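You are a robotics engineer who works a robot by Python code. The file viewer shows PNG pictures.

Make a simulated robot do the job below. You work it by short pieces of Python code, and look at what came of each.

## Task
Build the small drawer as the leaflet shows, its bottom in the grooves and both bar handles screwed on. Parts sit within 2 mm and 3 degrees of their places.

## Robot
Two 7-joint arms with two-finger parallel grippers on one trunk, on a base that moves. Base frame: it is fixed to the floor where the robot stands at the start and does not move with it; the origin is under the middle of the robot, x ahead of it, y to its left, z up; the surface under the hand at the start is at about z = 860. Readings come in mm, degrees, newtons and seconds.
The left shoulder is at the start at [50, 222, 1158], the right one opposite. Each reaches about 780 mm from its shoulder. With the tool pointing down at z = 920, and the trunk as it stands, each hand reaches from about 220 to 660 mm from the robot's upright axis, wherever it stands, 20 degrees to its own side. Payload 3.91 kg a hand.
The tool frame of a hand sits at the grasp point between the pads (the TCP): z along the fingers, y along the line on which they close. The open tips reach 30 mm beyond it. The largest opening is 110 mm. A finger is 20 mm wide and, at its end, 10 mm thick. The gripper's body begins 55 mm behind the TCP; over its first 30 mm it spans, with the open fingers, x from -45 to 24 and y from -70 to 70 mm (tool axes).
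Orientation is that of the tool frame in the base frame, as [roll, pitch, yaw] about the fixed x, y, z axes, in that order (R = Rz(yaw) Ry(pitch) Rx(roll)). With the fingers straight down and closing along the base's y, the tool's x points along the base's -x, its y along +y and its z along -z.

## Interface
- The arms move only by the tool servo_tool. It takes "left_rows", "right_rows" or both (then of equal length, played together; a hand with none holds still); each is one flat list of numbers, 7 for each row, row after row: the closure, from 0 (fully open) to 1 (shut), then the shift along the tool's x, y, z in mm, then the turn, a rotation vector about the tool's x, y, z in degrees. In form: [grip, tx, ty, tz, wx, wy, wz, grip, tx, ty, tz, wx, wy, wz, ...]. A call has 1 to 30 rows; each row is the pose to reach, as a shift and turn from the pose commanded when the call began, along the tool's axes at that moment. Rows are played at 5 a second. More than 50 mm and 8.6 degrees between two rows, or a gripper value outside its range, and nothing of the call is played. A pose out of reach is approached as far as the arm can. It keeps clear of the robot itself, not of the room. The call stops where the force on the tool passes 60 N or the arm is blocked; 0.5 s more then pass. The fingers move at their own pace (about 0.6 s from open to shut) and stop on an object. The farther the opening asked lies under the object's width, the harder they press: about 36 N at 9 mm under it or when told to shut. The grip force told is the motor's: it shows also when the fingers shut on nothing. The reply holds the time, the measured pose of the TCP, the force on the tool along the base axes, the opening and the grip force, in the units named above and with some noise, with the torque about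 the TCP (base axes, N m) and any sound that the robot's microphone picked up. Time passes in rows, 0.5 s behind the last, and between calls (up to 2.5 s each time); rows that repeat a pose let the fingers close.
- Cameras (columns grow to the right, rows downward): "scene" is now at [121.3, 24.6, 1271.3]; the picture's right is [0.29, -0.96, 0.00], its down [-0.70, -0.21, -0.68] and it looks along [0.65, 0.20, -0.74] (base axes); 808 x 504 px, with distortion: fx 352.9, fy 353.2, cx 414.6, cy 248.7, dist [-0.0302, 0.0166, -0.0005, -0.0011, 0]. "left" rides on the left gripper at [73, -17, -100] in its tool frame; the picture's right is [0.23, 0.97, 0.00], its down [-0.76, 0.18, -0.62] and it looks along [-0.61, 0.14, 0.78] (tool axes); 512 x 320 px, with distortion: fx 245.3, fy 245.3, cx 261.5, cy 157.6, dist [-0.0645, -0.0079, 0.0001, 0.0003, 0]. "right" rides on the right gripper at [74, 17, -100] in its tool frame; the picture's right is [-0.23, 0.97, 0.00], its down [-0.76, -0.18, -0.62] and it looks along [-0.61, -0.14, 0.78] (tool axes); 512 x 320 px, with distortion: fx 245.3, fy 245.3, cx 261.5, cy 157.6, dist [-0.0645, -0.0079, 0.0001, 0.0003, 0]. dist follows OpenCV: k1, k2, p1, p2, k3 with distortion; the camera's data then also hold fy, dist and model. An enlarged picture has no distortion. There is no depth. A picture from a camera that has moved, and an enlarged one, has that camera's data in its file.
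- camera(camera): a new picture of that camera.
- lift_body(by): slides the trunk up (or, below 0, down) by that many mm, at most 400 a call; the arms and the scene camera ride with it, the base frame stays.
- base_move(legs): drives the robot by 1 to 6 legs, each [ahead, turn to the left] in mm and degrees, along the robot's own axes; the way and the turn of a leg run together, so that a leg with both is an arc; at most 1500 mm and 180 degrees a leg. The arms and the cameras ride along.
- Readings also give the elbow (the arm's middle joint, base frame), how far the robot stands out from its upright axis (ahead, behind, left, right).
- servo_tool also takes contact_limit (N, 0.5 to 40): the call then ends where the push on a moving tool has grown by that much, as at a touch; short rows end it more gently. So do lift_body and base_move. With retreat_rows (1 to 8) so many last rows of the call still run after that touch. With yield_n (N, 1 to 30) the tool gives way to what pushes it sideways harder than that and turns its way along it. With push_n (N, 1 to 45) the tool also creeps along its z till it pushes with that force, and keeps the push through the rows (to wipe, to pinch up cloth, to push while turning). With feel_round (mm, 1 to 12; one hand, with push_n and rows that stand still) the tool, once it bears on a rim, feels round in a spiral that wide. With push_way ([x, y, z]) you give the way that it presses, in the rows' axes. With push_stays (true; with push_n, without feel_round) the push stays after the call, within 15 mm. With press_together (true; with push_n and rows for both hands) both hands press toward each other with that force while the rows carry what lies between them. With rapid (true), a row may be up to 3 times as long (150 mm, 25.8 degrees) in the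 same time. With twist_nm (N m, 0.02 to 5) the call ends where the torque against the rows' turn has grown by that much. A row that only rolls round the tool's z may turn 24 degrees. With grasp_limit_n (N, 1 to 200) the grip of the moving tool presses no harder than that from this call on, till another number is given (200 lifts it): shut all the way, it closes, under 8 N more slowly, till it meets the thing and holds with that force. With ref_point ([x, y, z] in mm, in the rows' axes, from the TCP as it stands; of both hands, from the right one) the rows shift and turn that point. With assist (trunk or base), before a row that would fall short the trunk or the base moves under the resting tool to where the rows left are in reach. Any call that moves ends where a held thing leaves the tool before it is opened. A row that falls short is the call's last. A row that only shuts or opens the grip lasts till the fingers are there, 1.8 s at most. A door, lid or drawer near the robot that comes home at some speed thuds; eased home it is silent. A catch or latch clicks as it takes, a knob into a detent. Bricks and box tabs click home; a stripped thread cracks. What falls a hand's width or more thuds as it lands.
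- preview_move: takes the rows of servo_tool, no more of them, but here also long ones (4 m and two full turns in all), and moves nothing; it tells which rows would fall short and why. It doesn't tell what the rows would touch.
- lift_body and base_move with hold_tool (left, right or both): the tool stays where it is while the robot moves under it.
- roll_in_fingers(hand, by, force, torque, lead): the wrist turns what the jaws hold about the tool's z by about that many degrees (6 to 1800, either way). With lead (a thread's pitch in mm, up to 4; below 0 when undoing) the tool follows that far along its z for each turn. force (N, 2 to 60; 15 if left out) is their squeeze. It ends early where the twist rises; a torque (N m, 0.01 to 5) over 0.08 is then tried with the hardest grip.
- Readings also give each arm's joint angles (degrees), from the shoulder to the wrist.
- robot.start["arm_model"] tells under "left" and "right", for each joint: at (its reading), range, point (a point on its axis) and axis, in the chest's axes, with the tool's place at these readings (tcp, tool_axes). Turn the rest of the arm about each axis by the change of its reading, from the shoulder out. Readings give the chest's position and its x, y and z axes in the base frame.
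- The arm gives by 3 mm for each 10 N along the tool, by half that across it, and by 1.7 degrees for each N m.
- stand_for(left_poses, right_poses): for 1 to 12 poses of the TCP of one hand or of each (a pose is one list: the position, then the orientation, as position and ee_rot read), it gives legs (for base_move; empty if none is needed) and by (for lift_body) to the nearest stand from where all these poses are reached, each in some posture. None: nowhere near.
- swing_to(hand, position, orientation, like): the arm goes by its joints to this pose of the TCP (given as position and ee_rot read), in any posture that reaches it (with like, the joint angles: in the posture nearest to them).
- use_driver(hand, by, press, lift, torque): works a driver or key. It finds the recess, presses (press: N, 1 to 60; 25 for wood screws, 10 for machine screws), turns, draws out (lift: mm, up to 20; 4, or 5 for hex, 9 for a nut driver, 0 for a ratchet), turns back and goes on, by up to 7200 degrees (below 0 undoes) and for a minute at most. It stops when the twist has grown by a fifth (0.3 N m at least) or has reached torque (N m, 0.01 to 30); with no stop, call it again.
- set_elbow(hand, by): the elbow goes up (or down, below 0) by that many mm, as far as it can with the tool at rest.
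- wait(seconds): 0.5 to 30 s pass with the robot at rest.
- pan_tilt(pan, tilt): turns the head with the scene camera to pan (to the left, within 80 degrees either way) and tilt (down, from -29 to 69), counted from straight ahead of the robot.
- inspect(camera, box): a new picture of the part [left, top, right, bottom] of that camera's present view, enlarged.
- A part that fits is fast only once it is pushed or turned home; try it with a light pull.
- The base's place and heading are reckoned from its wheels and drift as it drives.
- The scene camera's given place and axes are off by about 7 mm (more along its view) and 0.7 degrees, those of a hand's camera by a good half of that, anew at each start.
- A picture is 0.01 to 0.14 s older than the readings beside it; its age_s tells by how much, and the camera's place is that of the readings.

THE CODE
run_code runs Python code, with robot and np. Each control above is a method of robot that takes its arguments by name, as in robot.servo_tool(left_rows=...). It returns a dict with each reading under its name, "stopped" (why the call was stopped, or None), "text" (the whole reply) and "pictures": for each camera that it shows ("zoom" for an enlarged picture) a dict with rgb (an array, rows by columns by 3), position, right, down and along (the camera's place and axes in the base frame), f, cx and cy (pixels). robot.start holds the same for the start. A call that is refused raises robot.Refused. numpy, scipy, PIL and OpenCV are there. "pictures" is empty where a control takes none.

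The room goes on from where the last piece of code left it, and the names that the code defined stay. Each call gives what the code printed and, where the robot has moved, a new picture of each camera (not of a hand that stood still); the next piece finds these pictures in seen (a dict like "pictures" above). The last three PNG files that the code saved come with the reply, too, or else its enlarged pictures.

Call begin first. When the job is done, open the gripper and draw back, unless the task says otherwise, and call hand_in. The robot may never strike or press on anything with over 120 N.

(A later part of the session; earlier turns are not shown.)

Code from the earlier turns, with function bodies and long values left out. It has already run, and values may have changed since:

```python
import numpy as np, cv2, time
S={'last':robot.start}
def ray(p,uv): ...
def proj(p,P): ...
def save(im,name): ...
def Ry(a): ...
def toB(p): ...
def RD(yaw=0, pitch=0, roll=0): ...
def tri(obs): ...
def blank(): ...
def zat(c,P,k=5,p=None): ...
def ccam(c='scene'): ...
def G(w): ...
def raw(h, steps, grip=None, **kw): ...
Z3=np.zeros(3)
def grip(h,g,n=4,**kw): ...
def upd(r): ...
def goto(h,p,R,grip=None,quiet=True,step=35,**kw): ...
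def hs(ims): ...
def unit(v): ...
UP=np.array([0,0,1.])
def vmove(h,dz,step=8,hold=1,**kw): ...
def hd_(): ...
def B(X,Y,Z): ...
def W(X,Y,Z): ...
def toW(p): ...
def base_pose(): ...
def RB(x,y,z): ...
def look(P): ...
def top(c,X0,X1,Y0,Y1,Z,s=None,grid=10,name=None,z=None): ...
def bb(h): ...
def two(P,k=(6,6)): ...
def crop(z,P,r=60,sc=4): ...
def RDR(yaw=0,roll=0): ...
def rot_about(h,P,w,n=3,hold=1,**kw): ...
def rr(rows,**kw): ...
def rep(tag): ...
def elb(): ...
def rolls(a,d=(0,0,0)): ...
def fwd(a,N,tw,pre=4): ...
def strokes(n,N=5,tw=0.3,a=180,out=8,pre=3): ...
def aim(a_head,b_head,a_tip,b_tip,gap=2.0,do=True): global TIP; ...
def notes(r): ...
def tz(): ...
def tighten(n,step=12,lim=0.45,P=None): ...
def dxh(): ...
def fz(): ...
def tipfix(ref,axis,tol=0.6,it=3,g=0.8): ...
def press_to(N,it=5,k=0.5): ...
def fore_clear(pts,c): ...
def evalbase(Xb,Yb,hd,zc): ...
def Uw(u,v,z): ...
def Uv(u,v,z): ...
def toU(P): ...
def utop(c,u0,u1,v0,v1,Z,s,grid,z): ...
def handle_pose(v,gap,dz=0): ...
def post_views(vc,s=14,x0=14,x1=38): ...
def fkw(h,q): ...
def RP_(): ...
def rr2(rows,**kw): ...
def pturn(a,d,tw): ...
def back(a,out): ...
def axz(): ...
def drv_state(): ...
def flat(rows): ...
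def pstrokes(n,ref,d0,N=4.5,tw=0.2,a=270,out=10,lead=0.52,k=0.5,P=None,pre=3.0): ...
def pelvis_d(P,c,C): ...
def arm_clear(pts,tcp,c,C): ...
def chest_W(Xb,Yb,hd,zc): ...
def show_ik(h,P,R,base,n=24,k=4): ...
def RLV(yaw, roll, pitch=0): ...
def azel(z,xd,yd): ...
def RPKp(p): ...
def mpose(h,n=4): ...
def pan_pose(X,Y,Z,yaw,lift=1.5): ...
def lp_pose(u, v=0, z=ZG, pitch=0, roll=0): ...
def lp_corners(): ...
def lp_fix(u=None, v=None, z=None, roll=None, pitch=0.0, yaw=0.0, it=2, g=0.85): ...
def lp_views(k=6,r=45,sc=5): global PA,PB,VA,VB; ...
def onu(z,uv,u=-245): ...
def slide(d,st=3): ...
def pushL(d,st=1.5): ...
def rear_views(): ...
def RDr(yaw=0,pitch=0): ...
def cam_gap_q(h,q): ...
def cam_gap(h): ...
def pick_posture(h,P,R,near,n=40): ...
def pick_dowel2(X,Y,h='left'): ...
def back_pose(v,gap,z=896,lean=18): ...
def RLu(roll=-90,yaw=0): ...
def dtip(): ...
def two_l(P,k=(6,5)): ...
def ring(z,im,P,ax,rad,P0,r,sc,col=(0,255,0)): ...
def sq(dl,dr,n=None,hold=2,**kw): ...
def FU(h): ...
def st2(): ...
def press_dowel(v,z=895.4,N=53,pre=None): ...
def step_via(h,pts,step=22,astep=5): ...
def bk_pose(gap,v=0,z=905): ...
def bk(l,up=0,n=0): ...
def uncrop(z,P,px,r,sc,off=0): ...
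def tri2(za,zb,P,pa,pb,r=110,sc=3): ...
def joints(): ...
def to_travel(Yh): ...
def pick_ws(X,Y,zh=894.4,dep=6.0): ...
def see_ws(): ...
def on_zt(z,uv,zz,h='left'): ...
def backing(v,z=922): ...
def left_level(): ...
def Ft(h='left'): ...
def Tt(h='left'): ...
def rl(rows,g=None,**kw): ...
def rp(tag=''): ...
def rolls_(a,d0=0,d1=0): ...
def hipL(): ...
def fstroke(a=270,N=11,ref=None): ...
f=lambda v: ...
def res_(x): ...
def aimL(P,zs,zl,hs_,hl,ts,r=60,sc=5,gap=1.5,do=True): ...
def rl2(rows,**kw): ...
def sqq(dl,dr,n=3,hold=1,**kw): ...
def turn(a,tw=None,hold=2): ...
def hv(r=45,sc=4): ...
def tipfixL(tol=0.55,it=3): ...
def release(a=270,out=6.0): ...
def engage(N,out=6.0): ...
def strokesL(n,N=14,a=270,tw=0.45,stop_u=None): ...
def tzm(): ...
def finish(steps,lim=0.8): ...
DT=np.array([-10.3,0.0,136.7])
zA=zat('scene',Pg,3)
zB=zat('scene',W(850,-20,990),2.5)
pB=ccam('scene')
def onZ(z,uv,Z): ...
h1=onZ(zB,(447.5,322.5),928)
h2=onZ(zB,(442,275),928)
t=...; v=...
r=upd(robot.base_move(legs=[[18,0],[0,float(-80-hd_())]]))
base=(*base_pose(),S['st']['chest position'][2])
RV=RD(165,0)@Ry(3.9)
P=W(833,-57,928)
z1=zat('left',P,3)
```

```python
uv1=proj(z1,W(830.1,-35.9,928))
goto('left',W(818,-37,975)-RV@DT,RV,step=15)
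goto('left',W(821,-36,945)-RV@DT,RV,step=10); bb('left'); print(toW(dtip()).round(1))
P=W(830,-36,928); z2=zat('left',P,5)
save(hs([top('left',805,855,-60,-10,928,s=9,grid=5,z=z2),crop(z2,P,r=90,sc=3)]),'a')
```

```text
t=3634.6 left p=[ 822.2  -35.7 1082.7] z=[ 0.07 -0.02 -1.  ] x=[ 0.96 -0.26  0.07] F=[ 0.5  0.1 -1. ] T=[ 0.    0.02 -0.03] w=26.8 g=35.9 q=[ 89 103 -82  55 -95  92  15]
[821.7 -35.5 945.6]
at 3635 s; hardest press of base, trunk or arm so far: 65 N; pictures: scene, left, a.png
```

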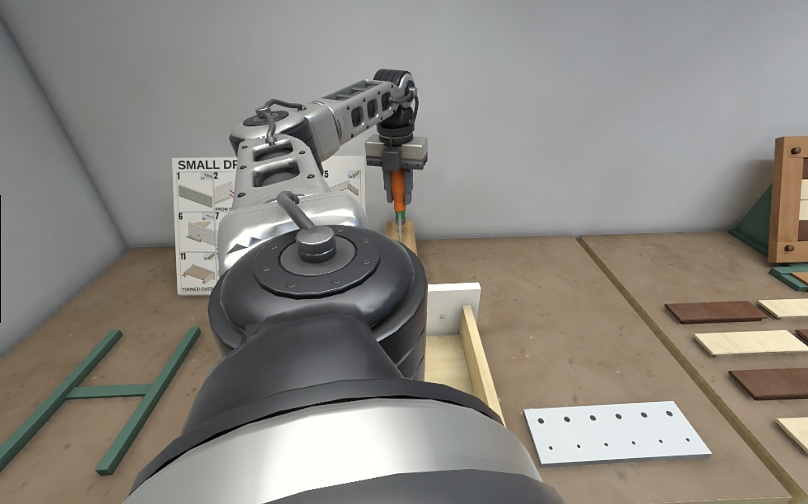

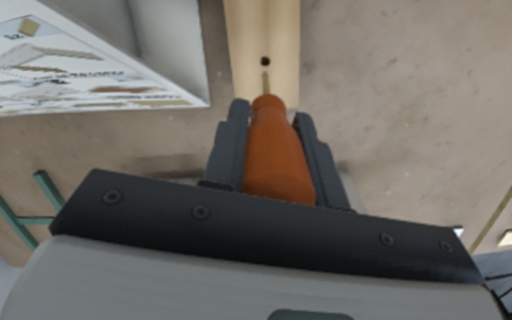

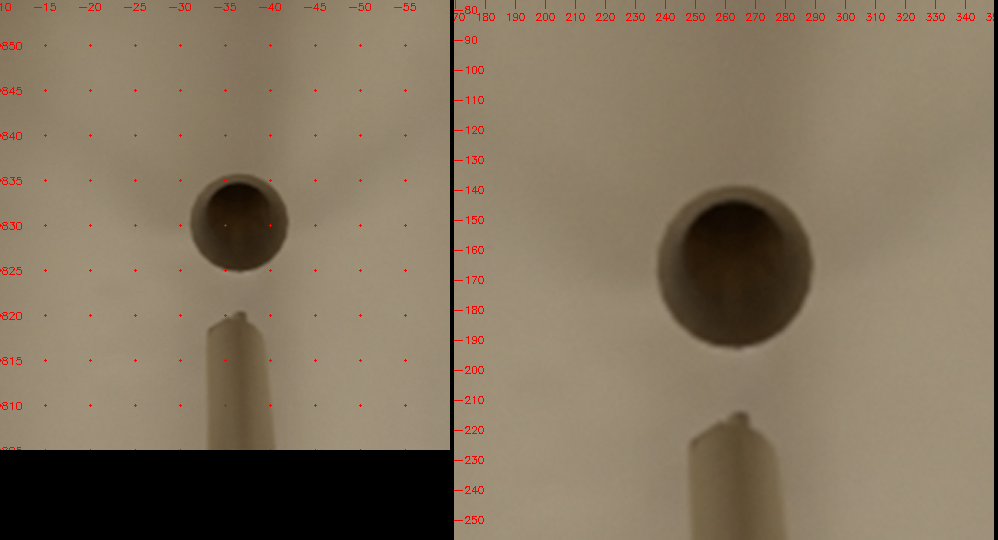

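```python
print(proj(z2,dtip()),toW(tri([(z1,uv1),(z2,uncrop(z2,P,(735,266),90,3,454))])).round(1))
Hb=W(830.3,-36.5,928)
goto('left',Hb+UP*7-RV@DT,RV,step=4)
for i in range(2):
    e=Hb+UP*7-dtip()
    if np.linalg.norm(e[:2])>0.7: raw('left',[(e*0.8,Z3)]*3)
print(toW(dtip()).round(1))
r=vmove('left',-36,step=1.3,hold=0,contact_limit=3); bb('left'); print(toW(dtip()).round(1))
P=Hb; z2=zat('left',P,4); save(crop(z2,P,r=90,sc=3),'a')
```

```text
[260.64 231.21] [830.9 -36.5 931.2]
[830.6 -36.3 935.4]
t=3642.8 left p=[ 831.3  -36.9 1035.8] z=[ 0.06 -0.01 -1.  ] x=[ 0.97 -0.25  0.06] F=[-1.9  0.1 -1.6] T=[-0.01  0.27 -0.04] w=26.8 g=36.2 q=[ 87 101 -91  51 -88  83  14]
[829.7 -36.  898.7]
at 3643 s; hardest press of base, trunk or arm so far: 65 N; pictures: scene, left, a.png
```

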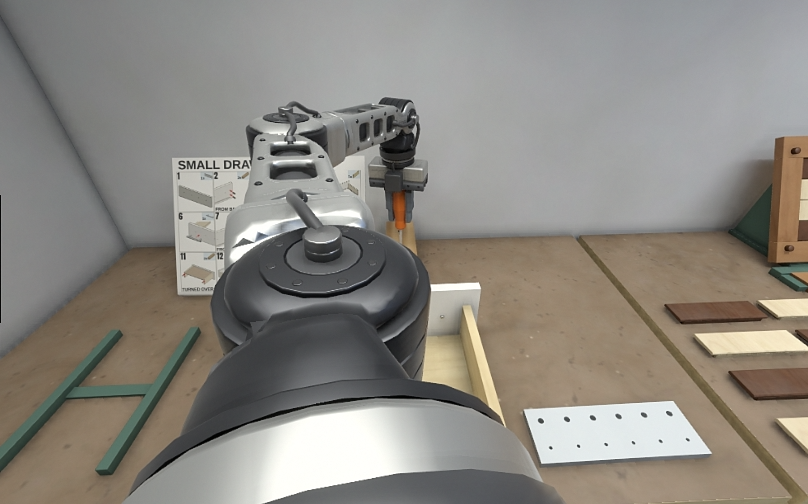

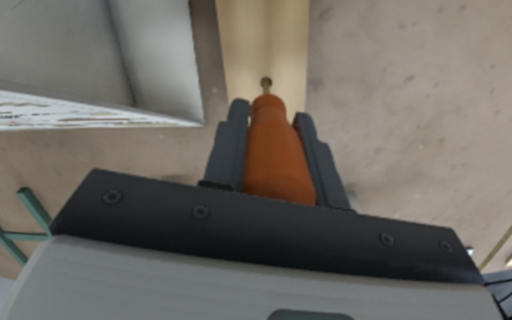

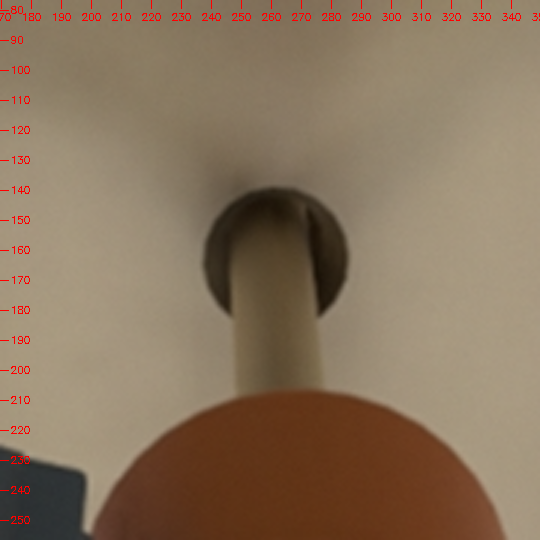

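```python
raw('left',[(B(-1.8,0,0),Z3)]*3); bb('left')
r=vmove('left',-24,step=1.2,hold=0,contact_limit=4); bb('left'); print(toW(dtip()).round(1))
if not r['stopped']:
    r=vmove('left',-18,step=0.7,hold=0,contact_limit=3.5); bb('left'); print(toW(dtip()).round(1))
blank()
```

```text
t=3643.5 left p=[ 829.2  -37.4 1036.9] z=[ 0.07 -0.01 -1.  ] x=[ 0.96 -0.25  0.07] F=[ 0.3  0.4 -1.3] T=[ 0.02 -0.01 -0.01] w=26.8 g=35.9 q=[ 86 102 -91  52 -88  83  14]
t=3647.8 left p=[ 830.4  -37.3 1012.2] z=[ 0.07 -0.01 -1.  ] x=[ 0.97 -0.25  0.07] F=[-0.2 -0.4 -0.7] T=[0.01 0.06 0.04] w=26.8 g=36.4 q=[ 85 101 -96  51 -84  78  14]
[829.7 -36.2 875.1]
   ! stopped in row 19 (left hand): the force on the tool changed by as much as was asked; the commanded pose now lies on the row's line, as far along as the tool got
t=3652.0 left p=[ 830.   -38.3 1000.4] z=[ 0.07 -0.01 -1.  ] x=[ 0.96 -0.25  0.07] F=[-0.  -0.3 -0.2] T=[0.01 0.03 0.01] w=26.8 g=36.2 q=[ 85 100 -99  51 -82  76  14]
[829.3 -37.4 863.3]
at 3652 s; hardest press of base, trunk or arm so far: 65 N; pictures: scene, left
```

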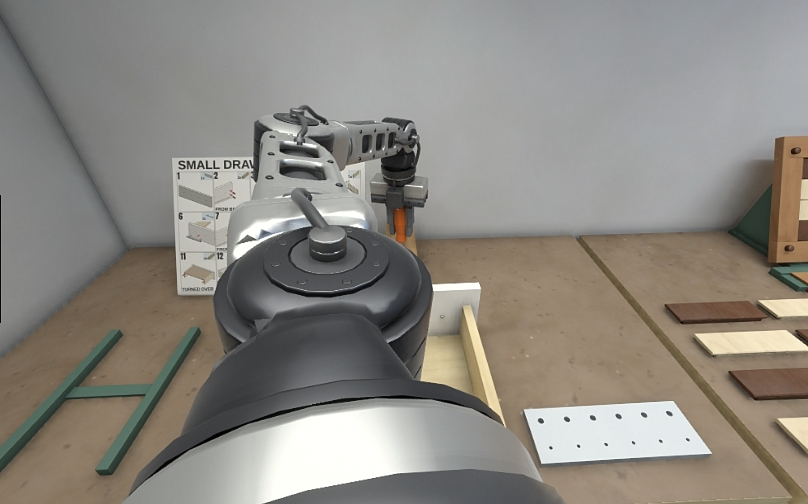

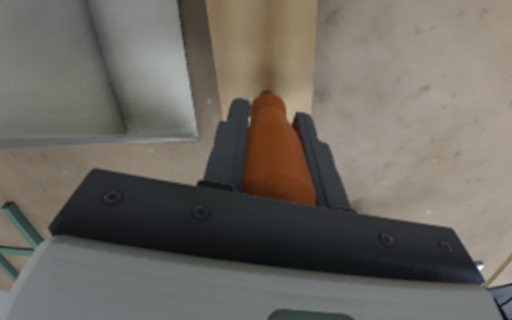

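```python
grip('left',G(50),n=4); bb('left')
r=vmove('left',30,step=4,hold=0); r=vmove('left',85,step=12); bb('left')
ok=step_via('left',[(W(740,-110,1160),RD(160,0)),(W(600,-220,1170),RD(150,0))],step=28,astep=6)
blank()
```

```text
t=3653.2 left p=[ 829.9  -38.3 1000.6] z=[ 0.07 -0.01 -1.  ] x=[ 0.96 -0.25  0.07] F=[0.1 0.9 0.1] T=[-0.02  0.02 -0.03] w=50.0 g=0.0 q=[ 85 100 -99  51 -82  76  14]
t=3657.4 left p=[ 828.1  -37.1 1116.7] z=[ 0.07 -0.01 -1.  ] x=[ 0.97 -0.25  0.07] F=[0.2 1.4 0.6] T=[-0.01 -0.04 -0.01] w=50.0 g=0.0 q=[  84  100  -69   50 -100   98   13]
[ 739. -109. 1160.] [ 84 102 -63  75 -95 111  31] cam 117 elbow [ 556.   88. 1249.] w 50.0 F [ 0.   0.7 -0.4]
[ 601. -220. 1171.] [ 83  92 -59  99 -85 114  57] cam 117 elbow [ 567.   42. 1244.] w 50.0 F [ 0.   0.5 -0.3]
at 3661 s; hardest press of base, trunk or arm so far: 65 N; pictures: scene, left
```

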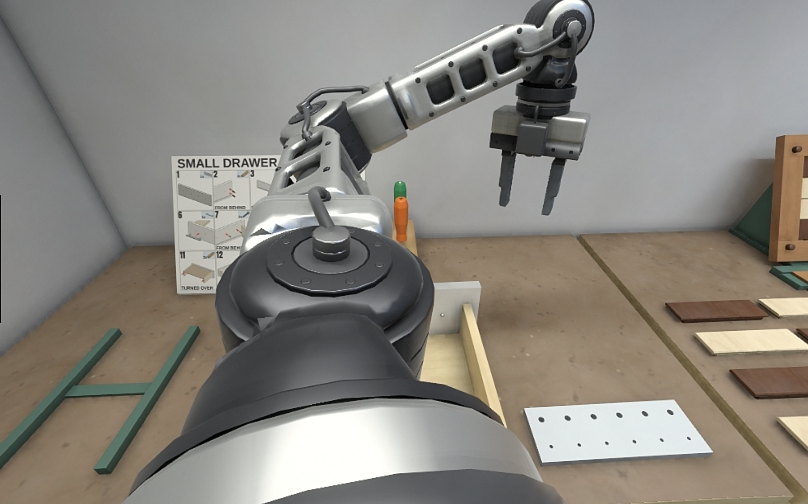

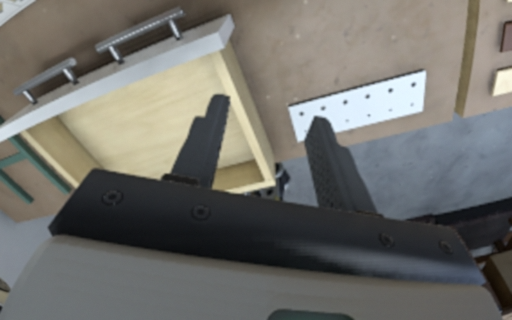

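```python
grip('left',0,n=3)
ok=step_via('left',[(W(660,-70,1090),RD(180,0))],step=28,astep=6)
a=zat('left',W(640,-65,925),2.6)['rgb']
ok=step_via('left',[(W(660,120,1090),RD(180,0))],step=28,astep=6)
b=zat('left',W(640,120,925),2.6)['rgb']
save(cv2.resize(hs([b,a]),None,fx=1.35,fy=1.35,interpolation=cv2.INTER_CUBIC),'a')
```

```text
[ 659.  -71. 1091.] [ 80 122 -77 104 -84  92  62] cam 117 elbow [ 508.  173. 1264.] w 110.0 F [0.5 0.6 0.1]
[ 660.  119. 1088.] [ 85 146 -84  99 -85  93  32] cam 117 elbow [ 407.  255. 1258.] w 110.0 F [ 0.6 -0.3  0.1]
at 3666 s; hardest press of base, trunk or arm so far: 65 N; pictures: scene, left, a.png
```

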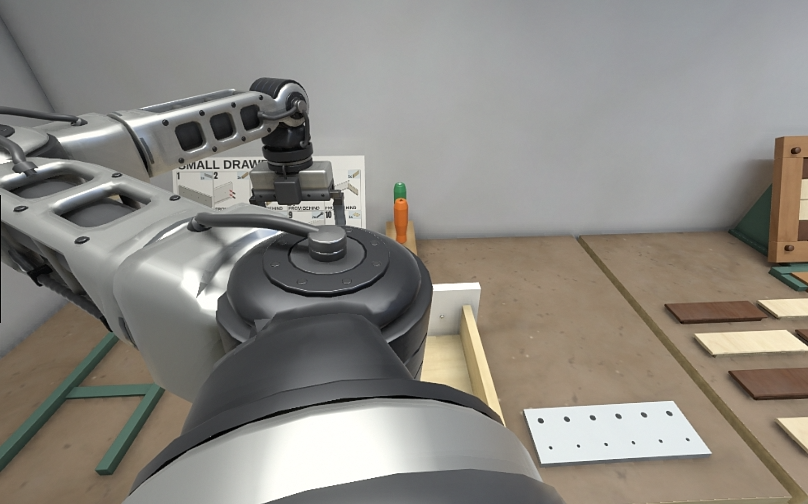

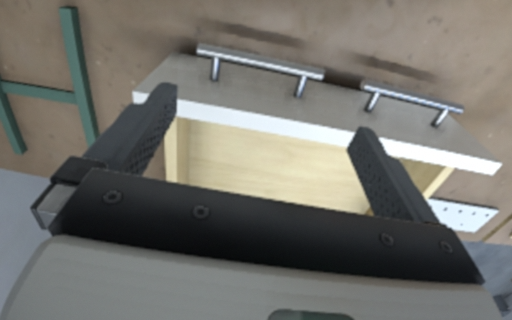

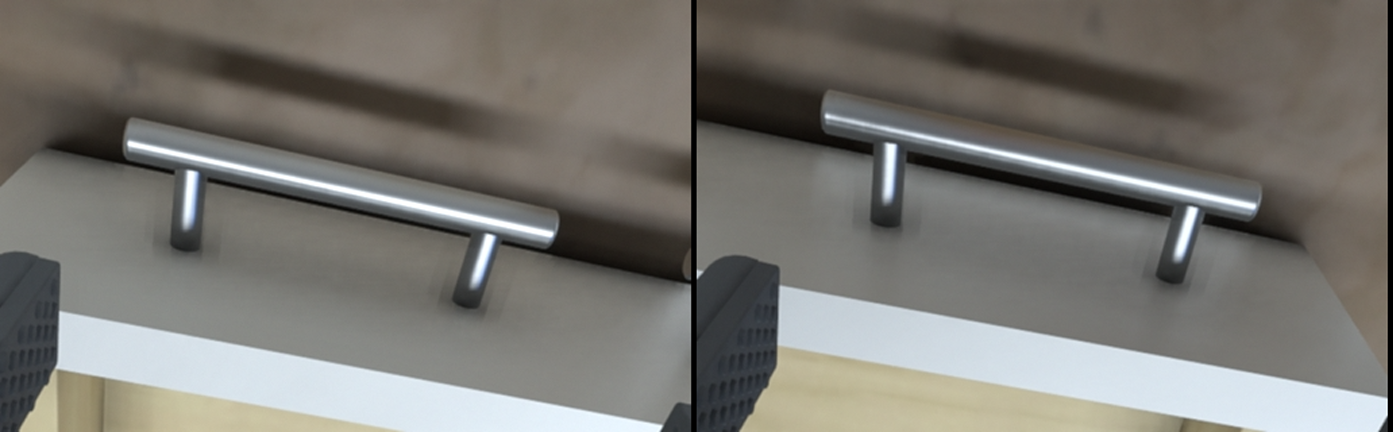

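```python
ok=step_via('left',[(W(620,-120,1150),RD(160,0)),(W(480,-300,1160),RD(135,0)),(RB(380,230,1160),RDr(-170))],step=28,astep=6)
grip('right',0,n=3)
r=upd(robot.base_move(legs=[[0,float(0-hd_())],[-60,0]])); notes(r); print(np.round(base_pose(),1))
look(W(500,20,900)); p=ccam('scene')
im=top('scene',320,680,-230,260,950,s=1.9,grid=20); save(im,'a')
```

```text
[ 623. -119. 1152.] [ 71 116 -58 107 -78 102  53] cam 117 elbow [ 524.  147. 1281.] w 110.0 F [0.8 0.3 0.6]
[ 478. -300. 1159.] [ 77  73 -52 109 -85 115  69] cam 115 elbow [ 571.  -55. 1221.] w 110.0 F [-0.4 -0.1 -1. ]
[ 347. -335. 1160.] [ 98  56 -76 114 -77 106  71] cam 117 elbow [ 542. -139. 1267.] w 110.0 F [0.5 0.6 0.2]
[-14.2  -8.6  -3.1]
at 3681 s; hardest press of base, trunk or arm so far: 65 N; pictures: scene, right, left, a.png
```

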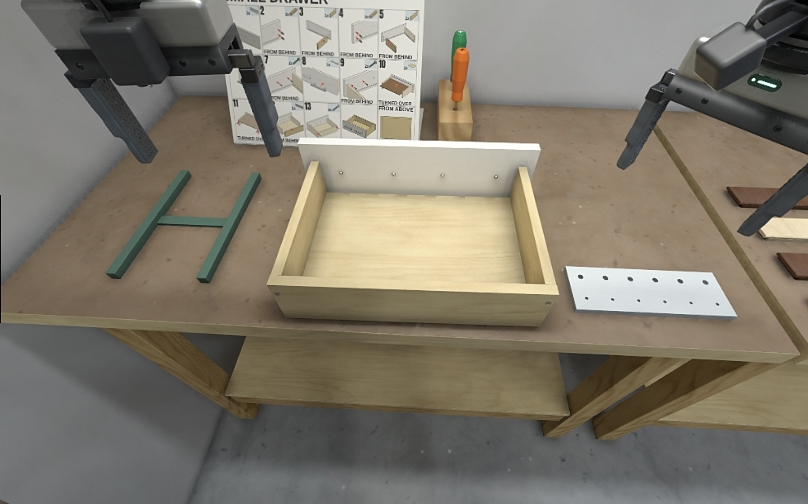

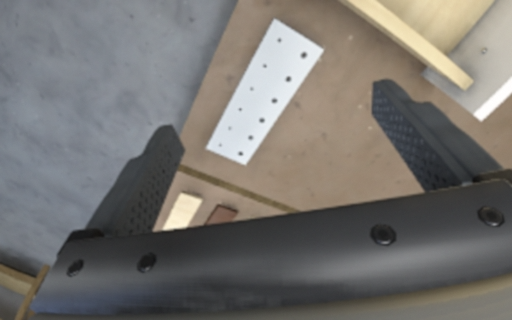

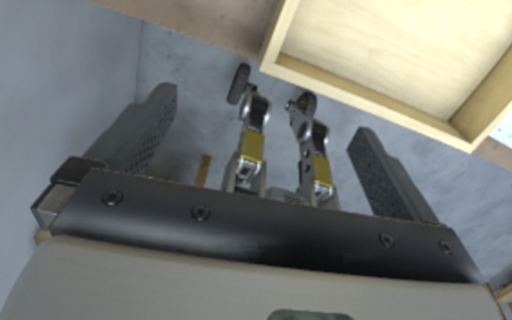

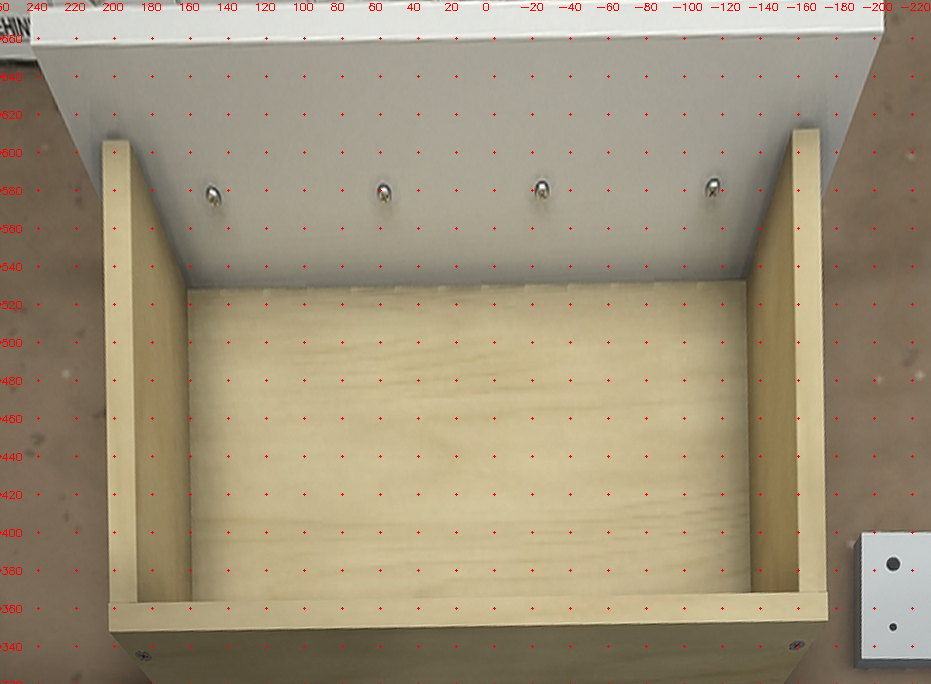

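```python
ims=[]
for P in (W(606,198,935),W(612,-165,935),W(355,196,940),W(360,-168,940)):
    z=zat('scene',P,6,p); ims.append(crop(z,P,r=130,sc=2))
save(np.vstack([hs(ims[:2]),hs(ims[2:])]),'a')
ims=[]
for Y in (156,60,-28,-124):
    P=W(608,Y,925.5); z=zat('scene',P,6,p); ims.append(crop(z,P,r=40,sc=4))
save(hs(ims),'b'); bb('left'); bb('right')
```

```text
t=3680.6 left p=[ 379.6  207.4 1159.8] z=[-0. -0. -1.] x=[ 0.99  0.13 -0.  ] F=[ 1.2 -0.3  0.7] T=[-0.01 -0.01 -0.02] w=110.0 g=0.1 q=[ 97  56 -76 114 -78 106  71]
t=3680.6 right p=[ 379.4 -251.7 1132.2] z=[-0. -0. -1.] x=[-0.67  0.74  0.  ] F=[-0.1 -0.7  1. ] T=[ 0.    0.02 -0.03] w=110.2 g=0.1 q=[ 89  54 -72 112 -84 106 -77]
at 3681 s; hardest press of base, trunk or arm so far: 65 N; pictures: a.png, b.png
```

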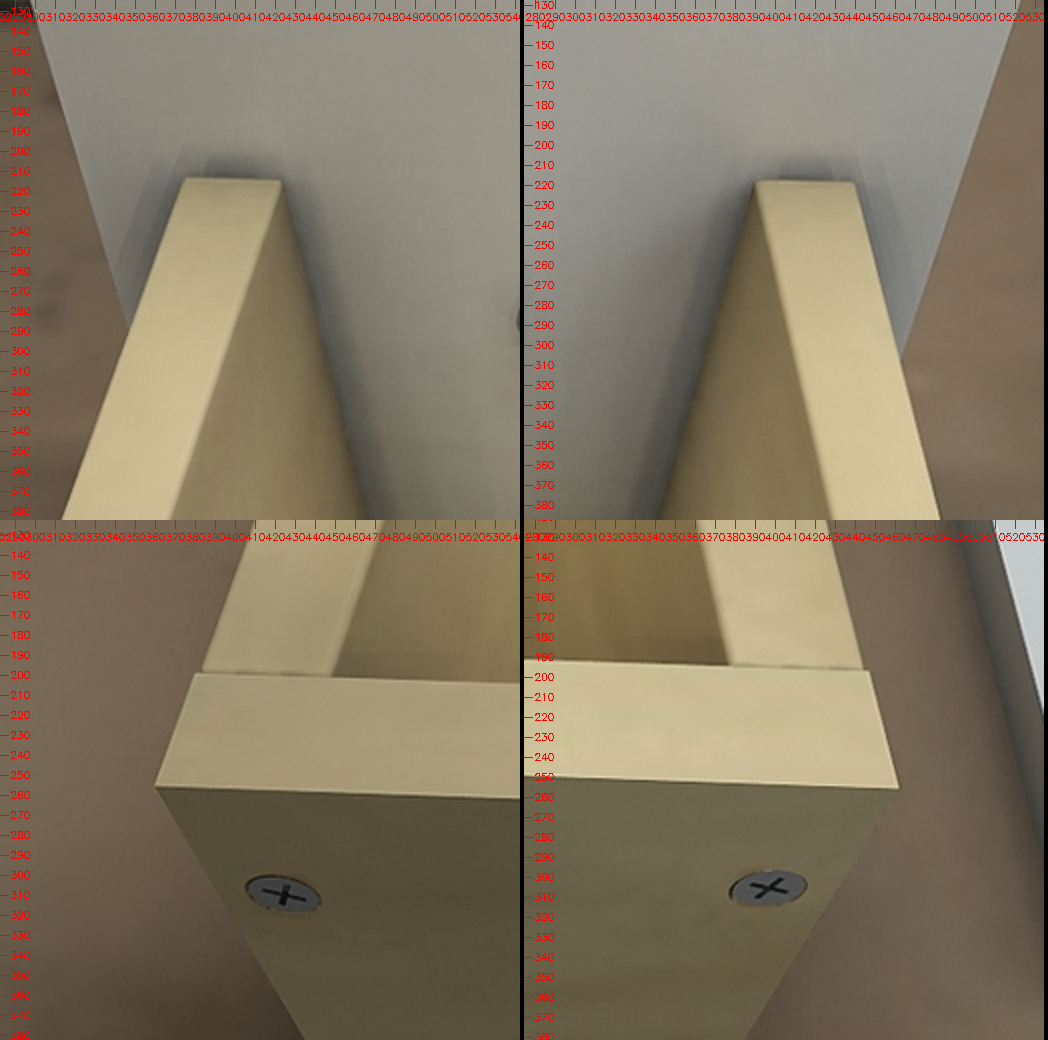

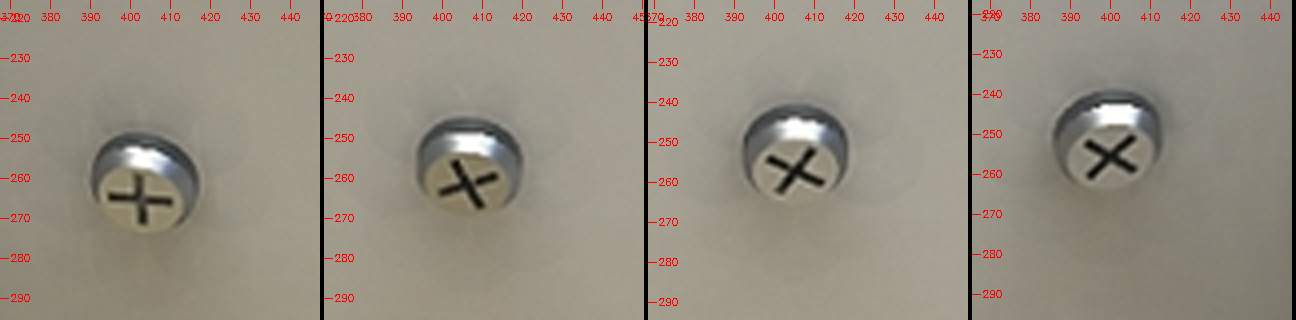

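Request:
hand_in()

```text
Handed in.
```

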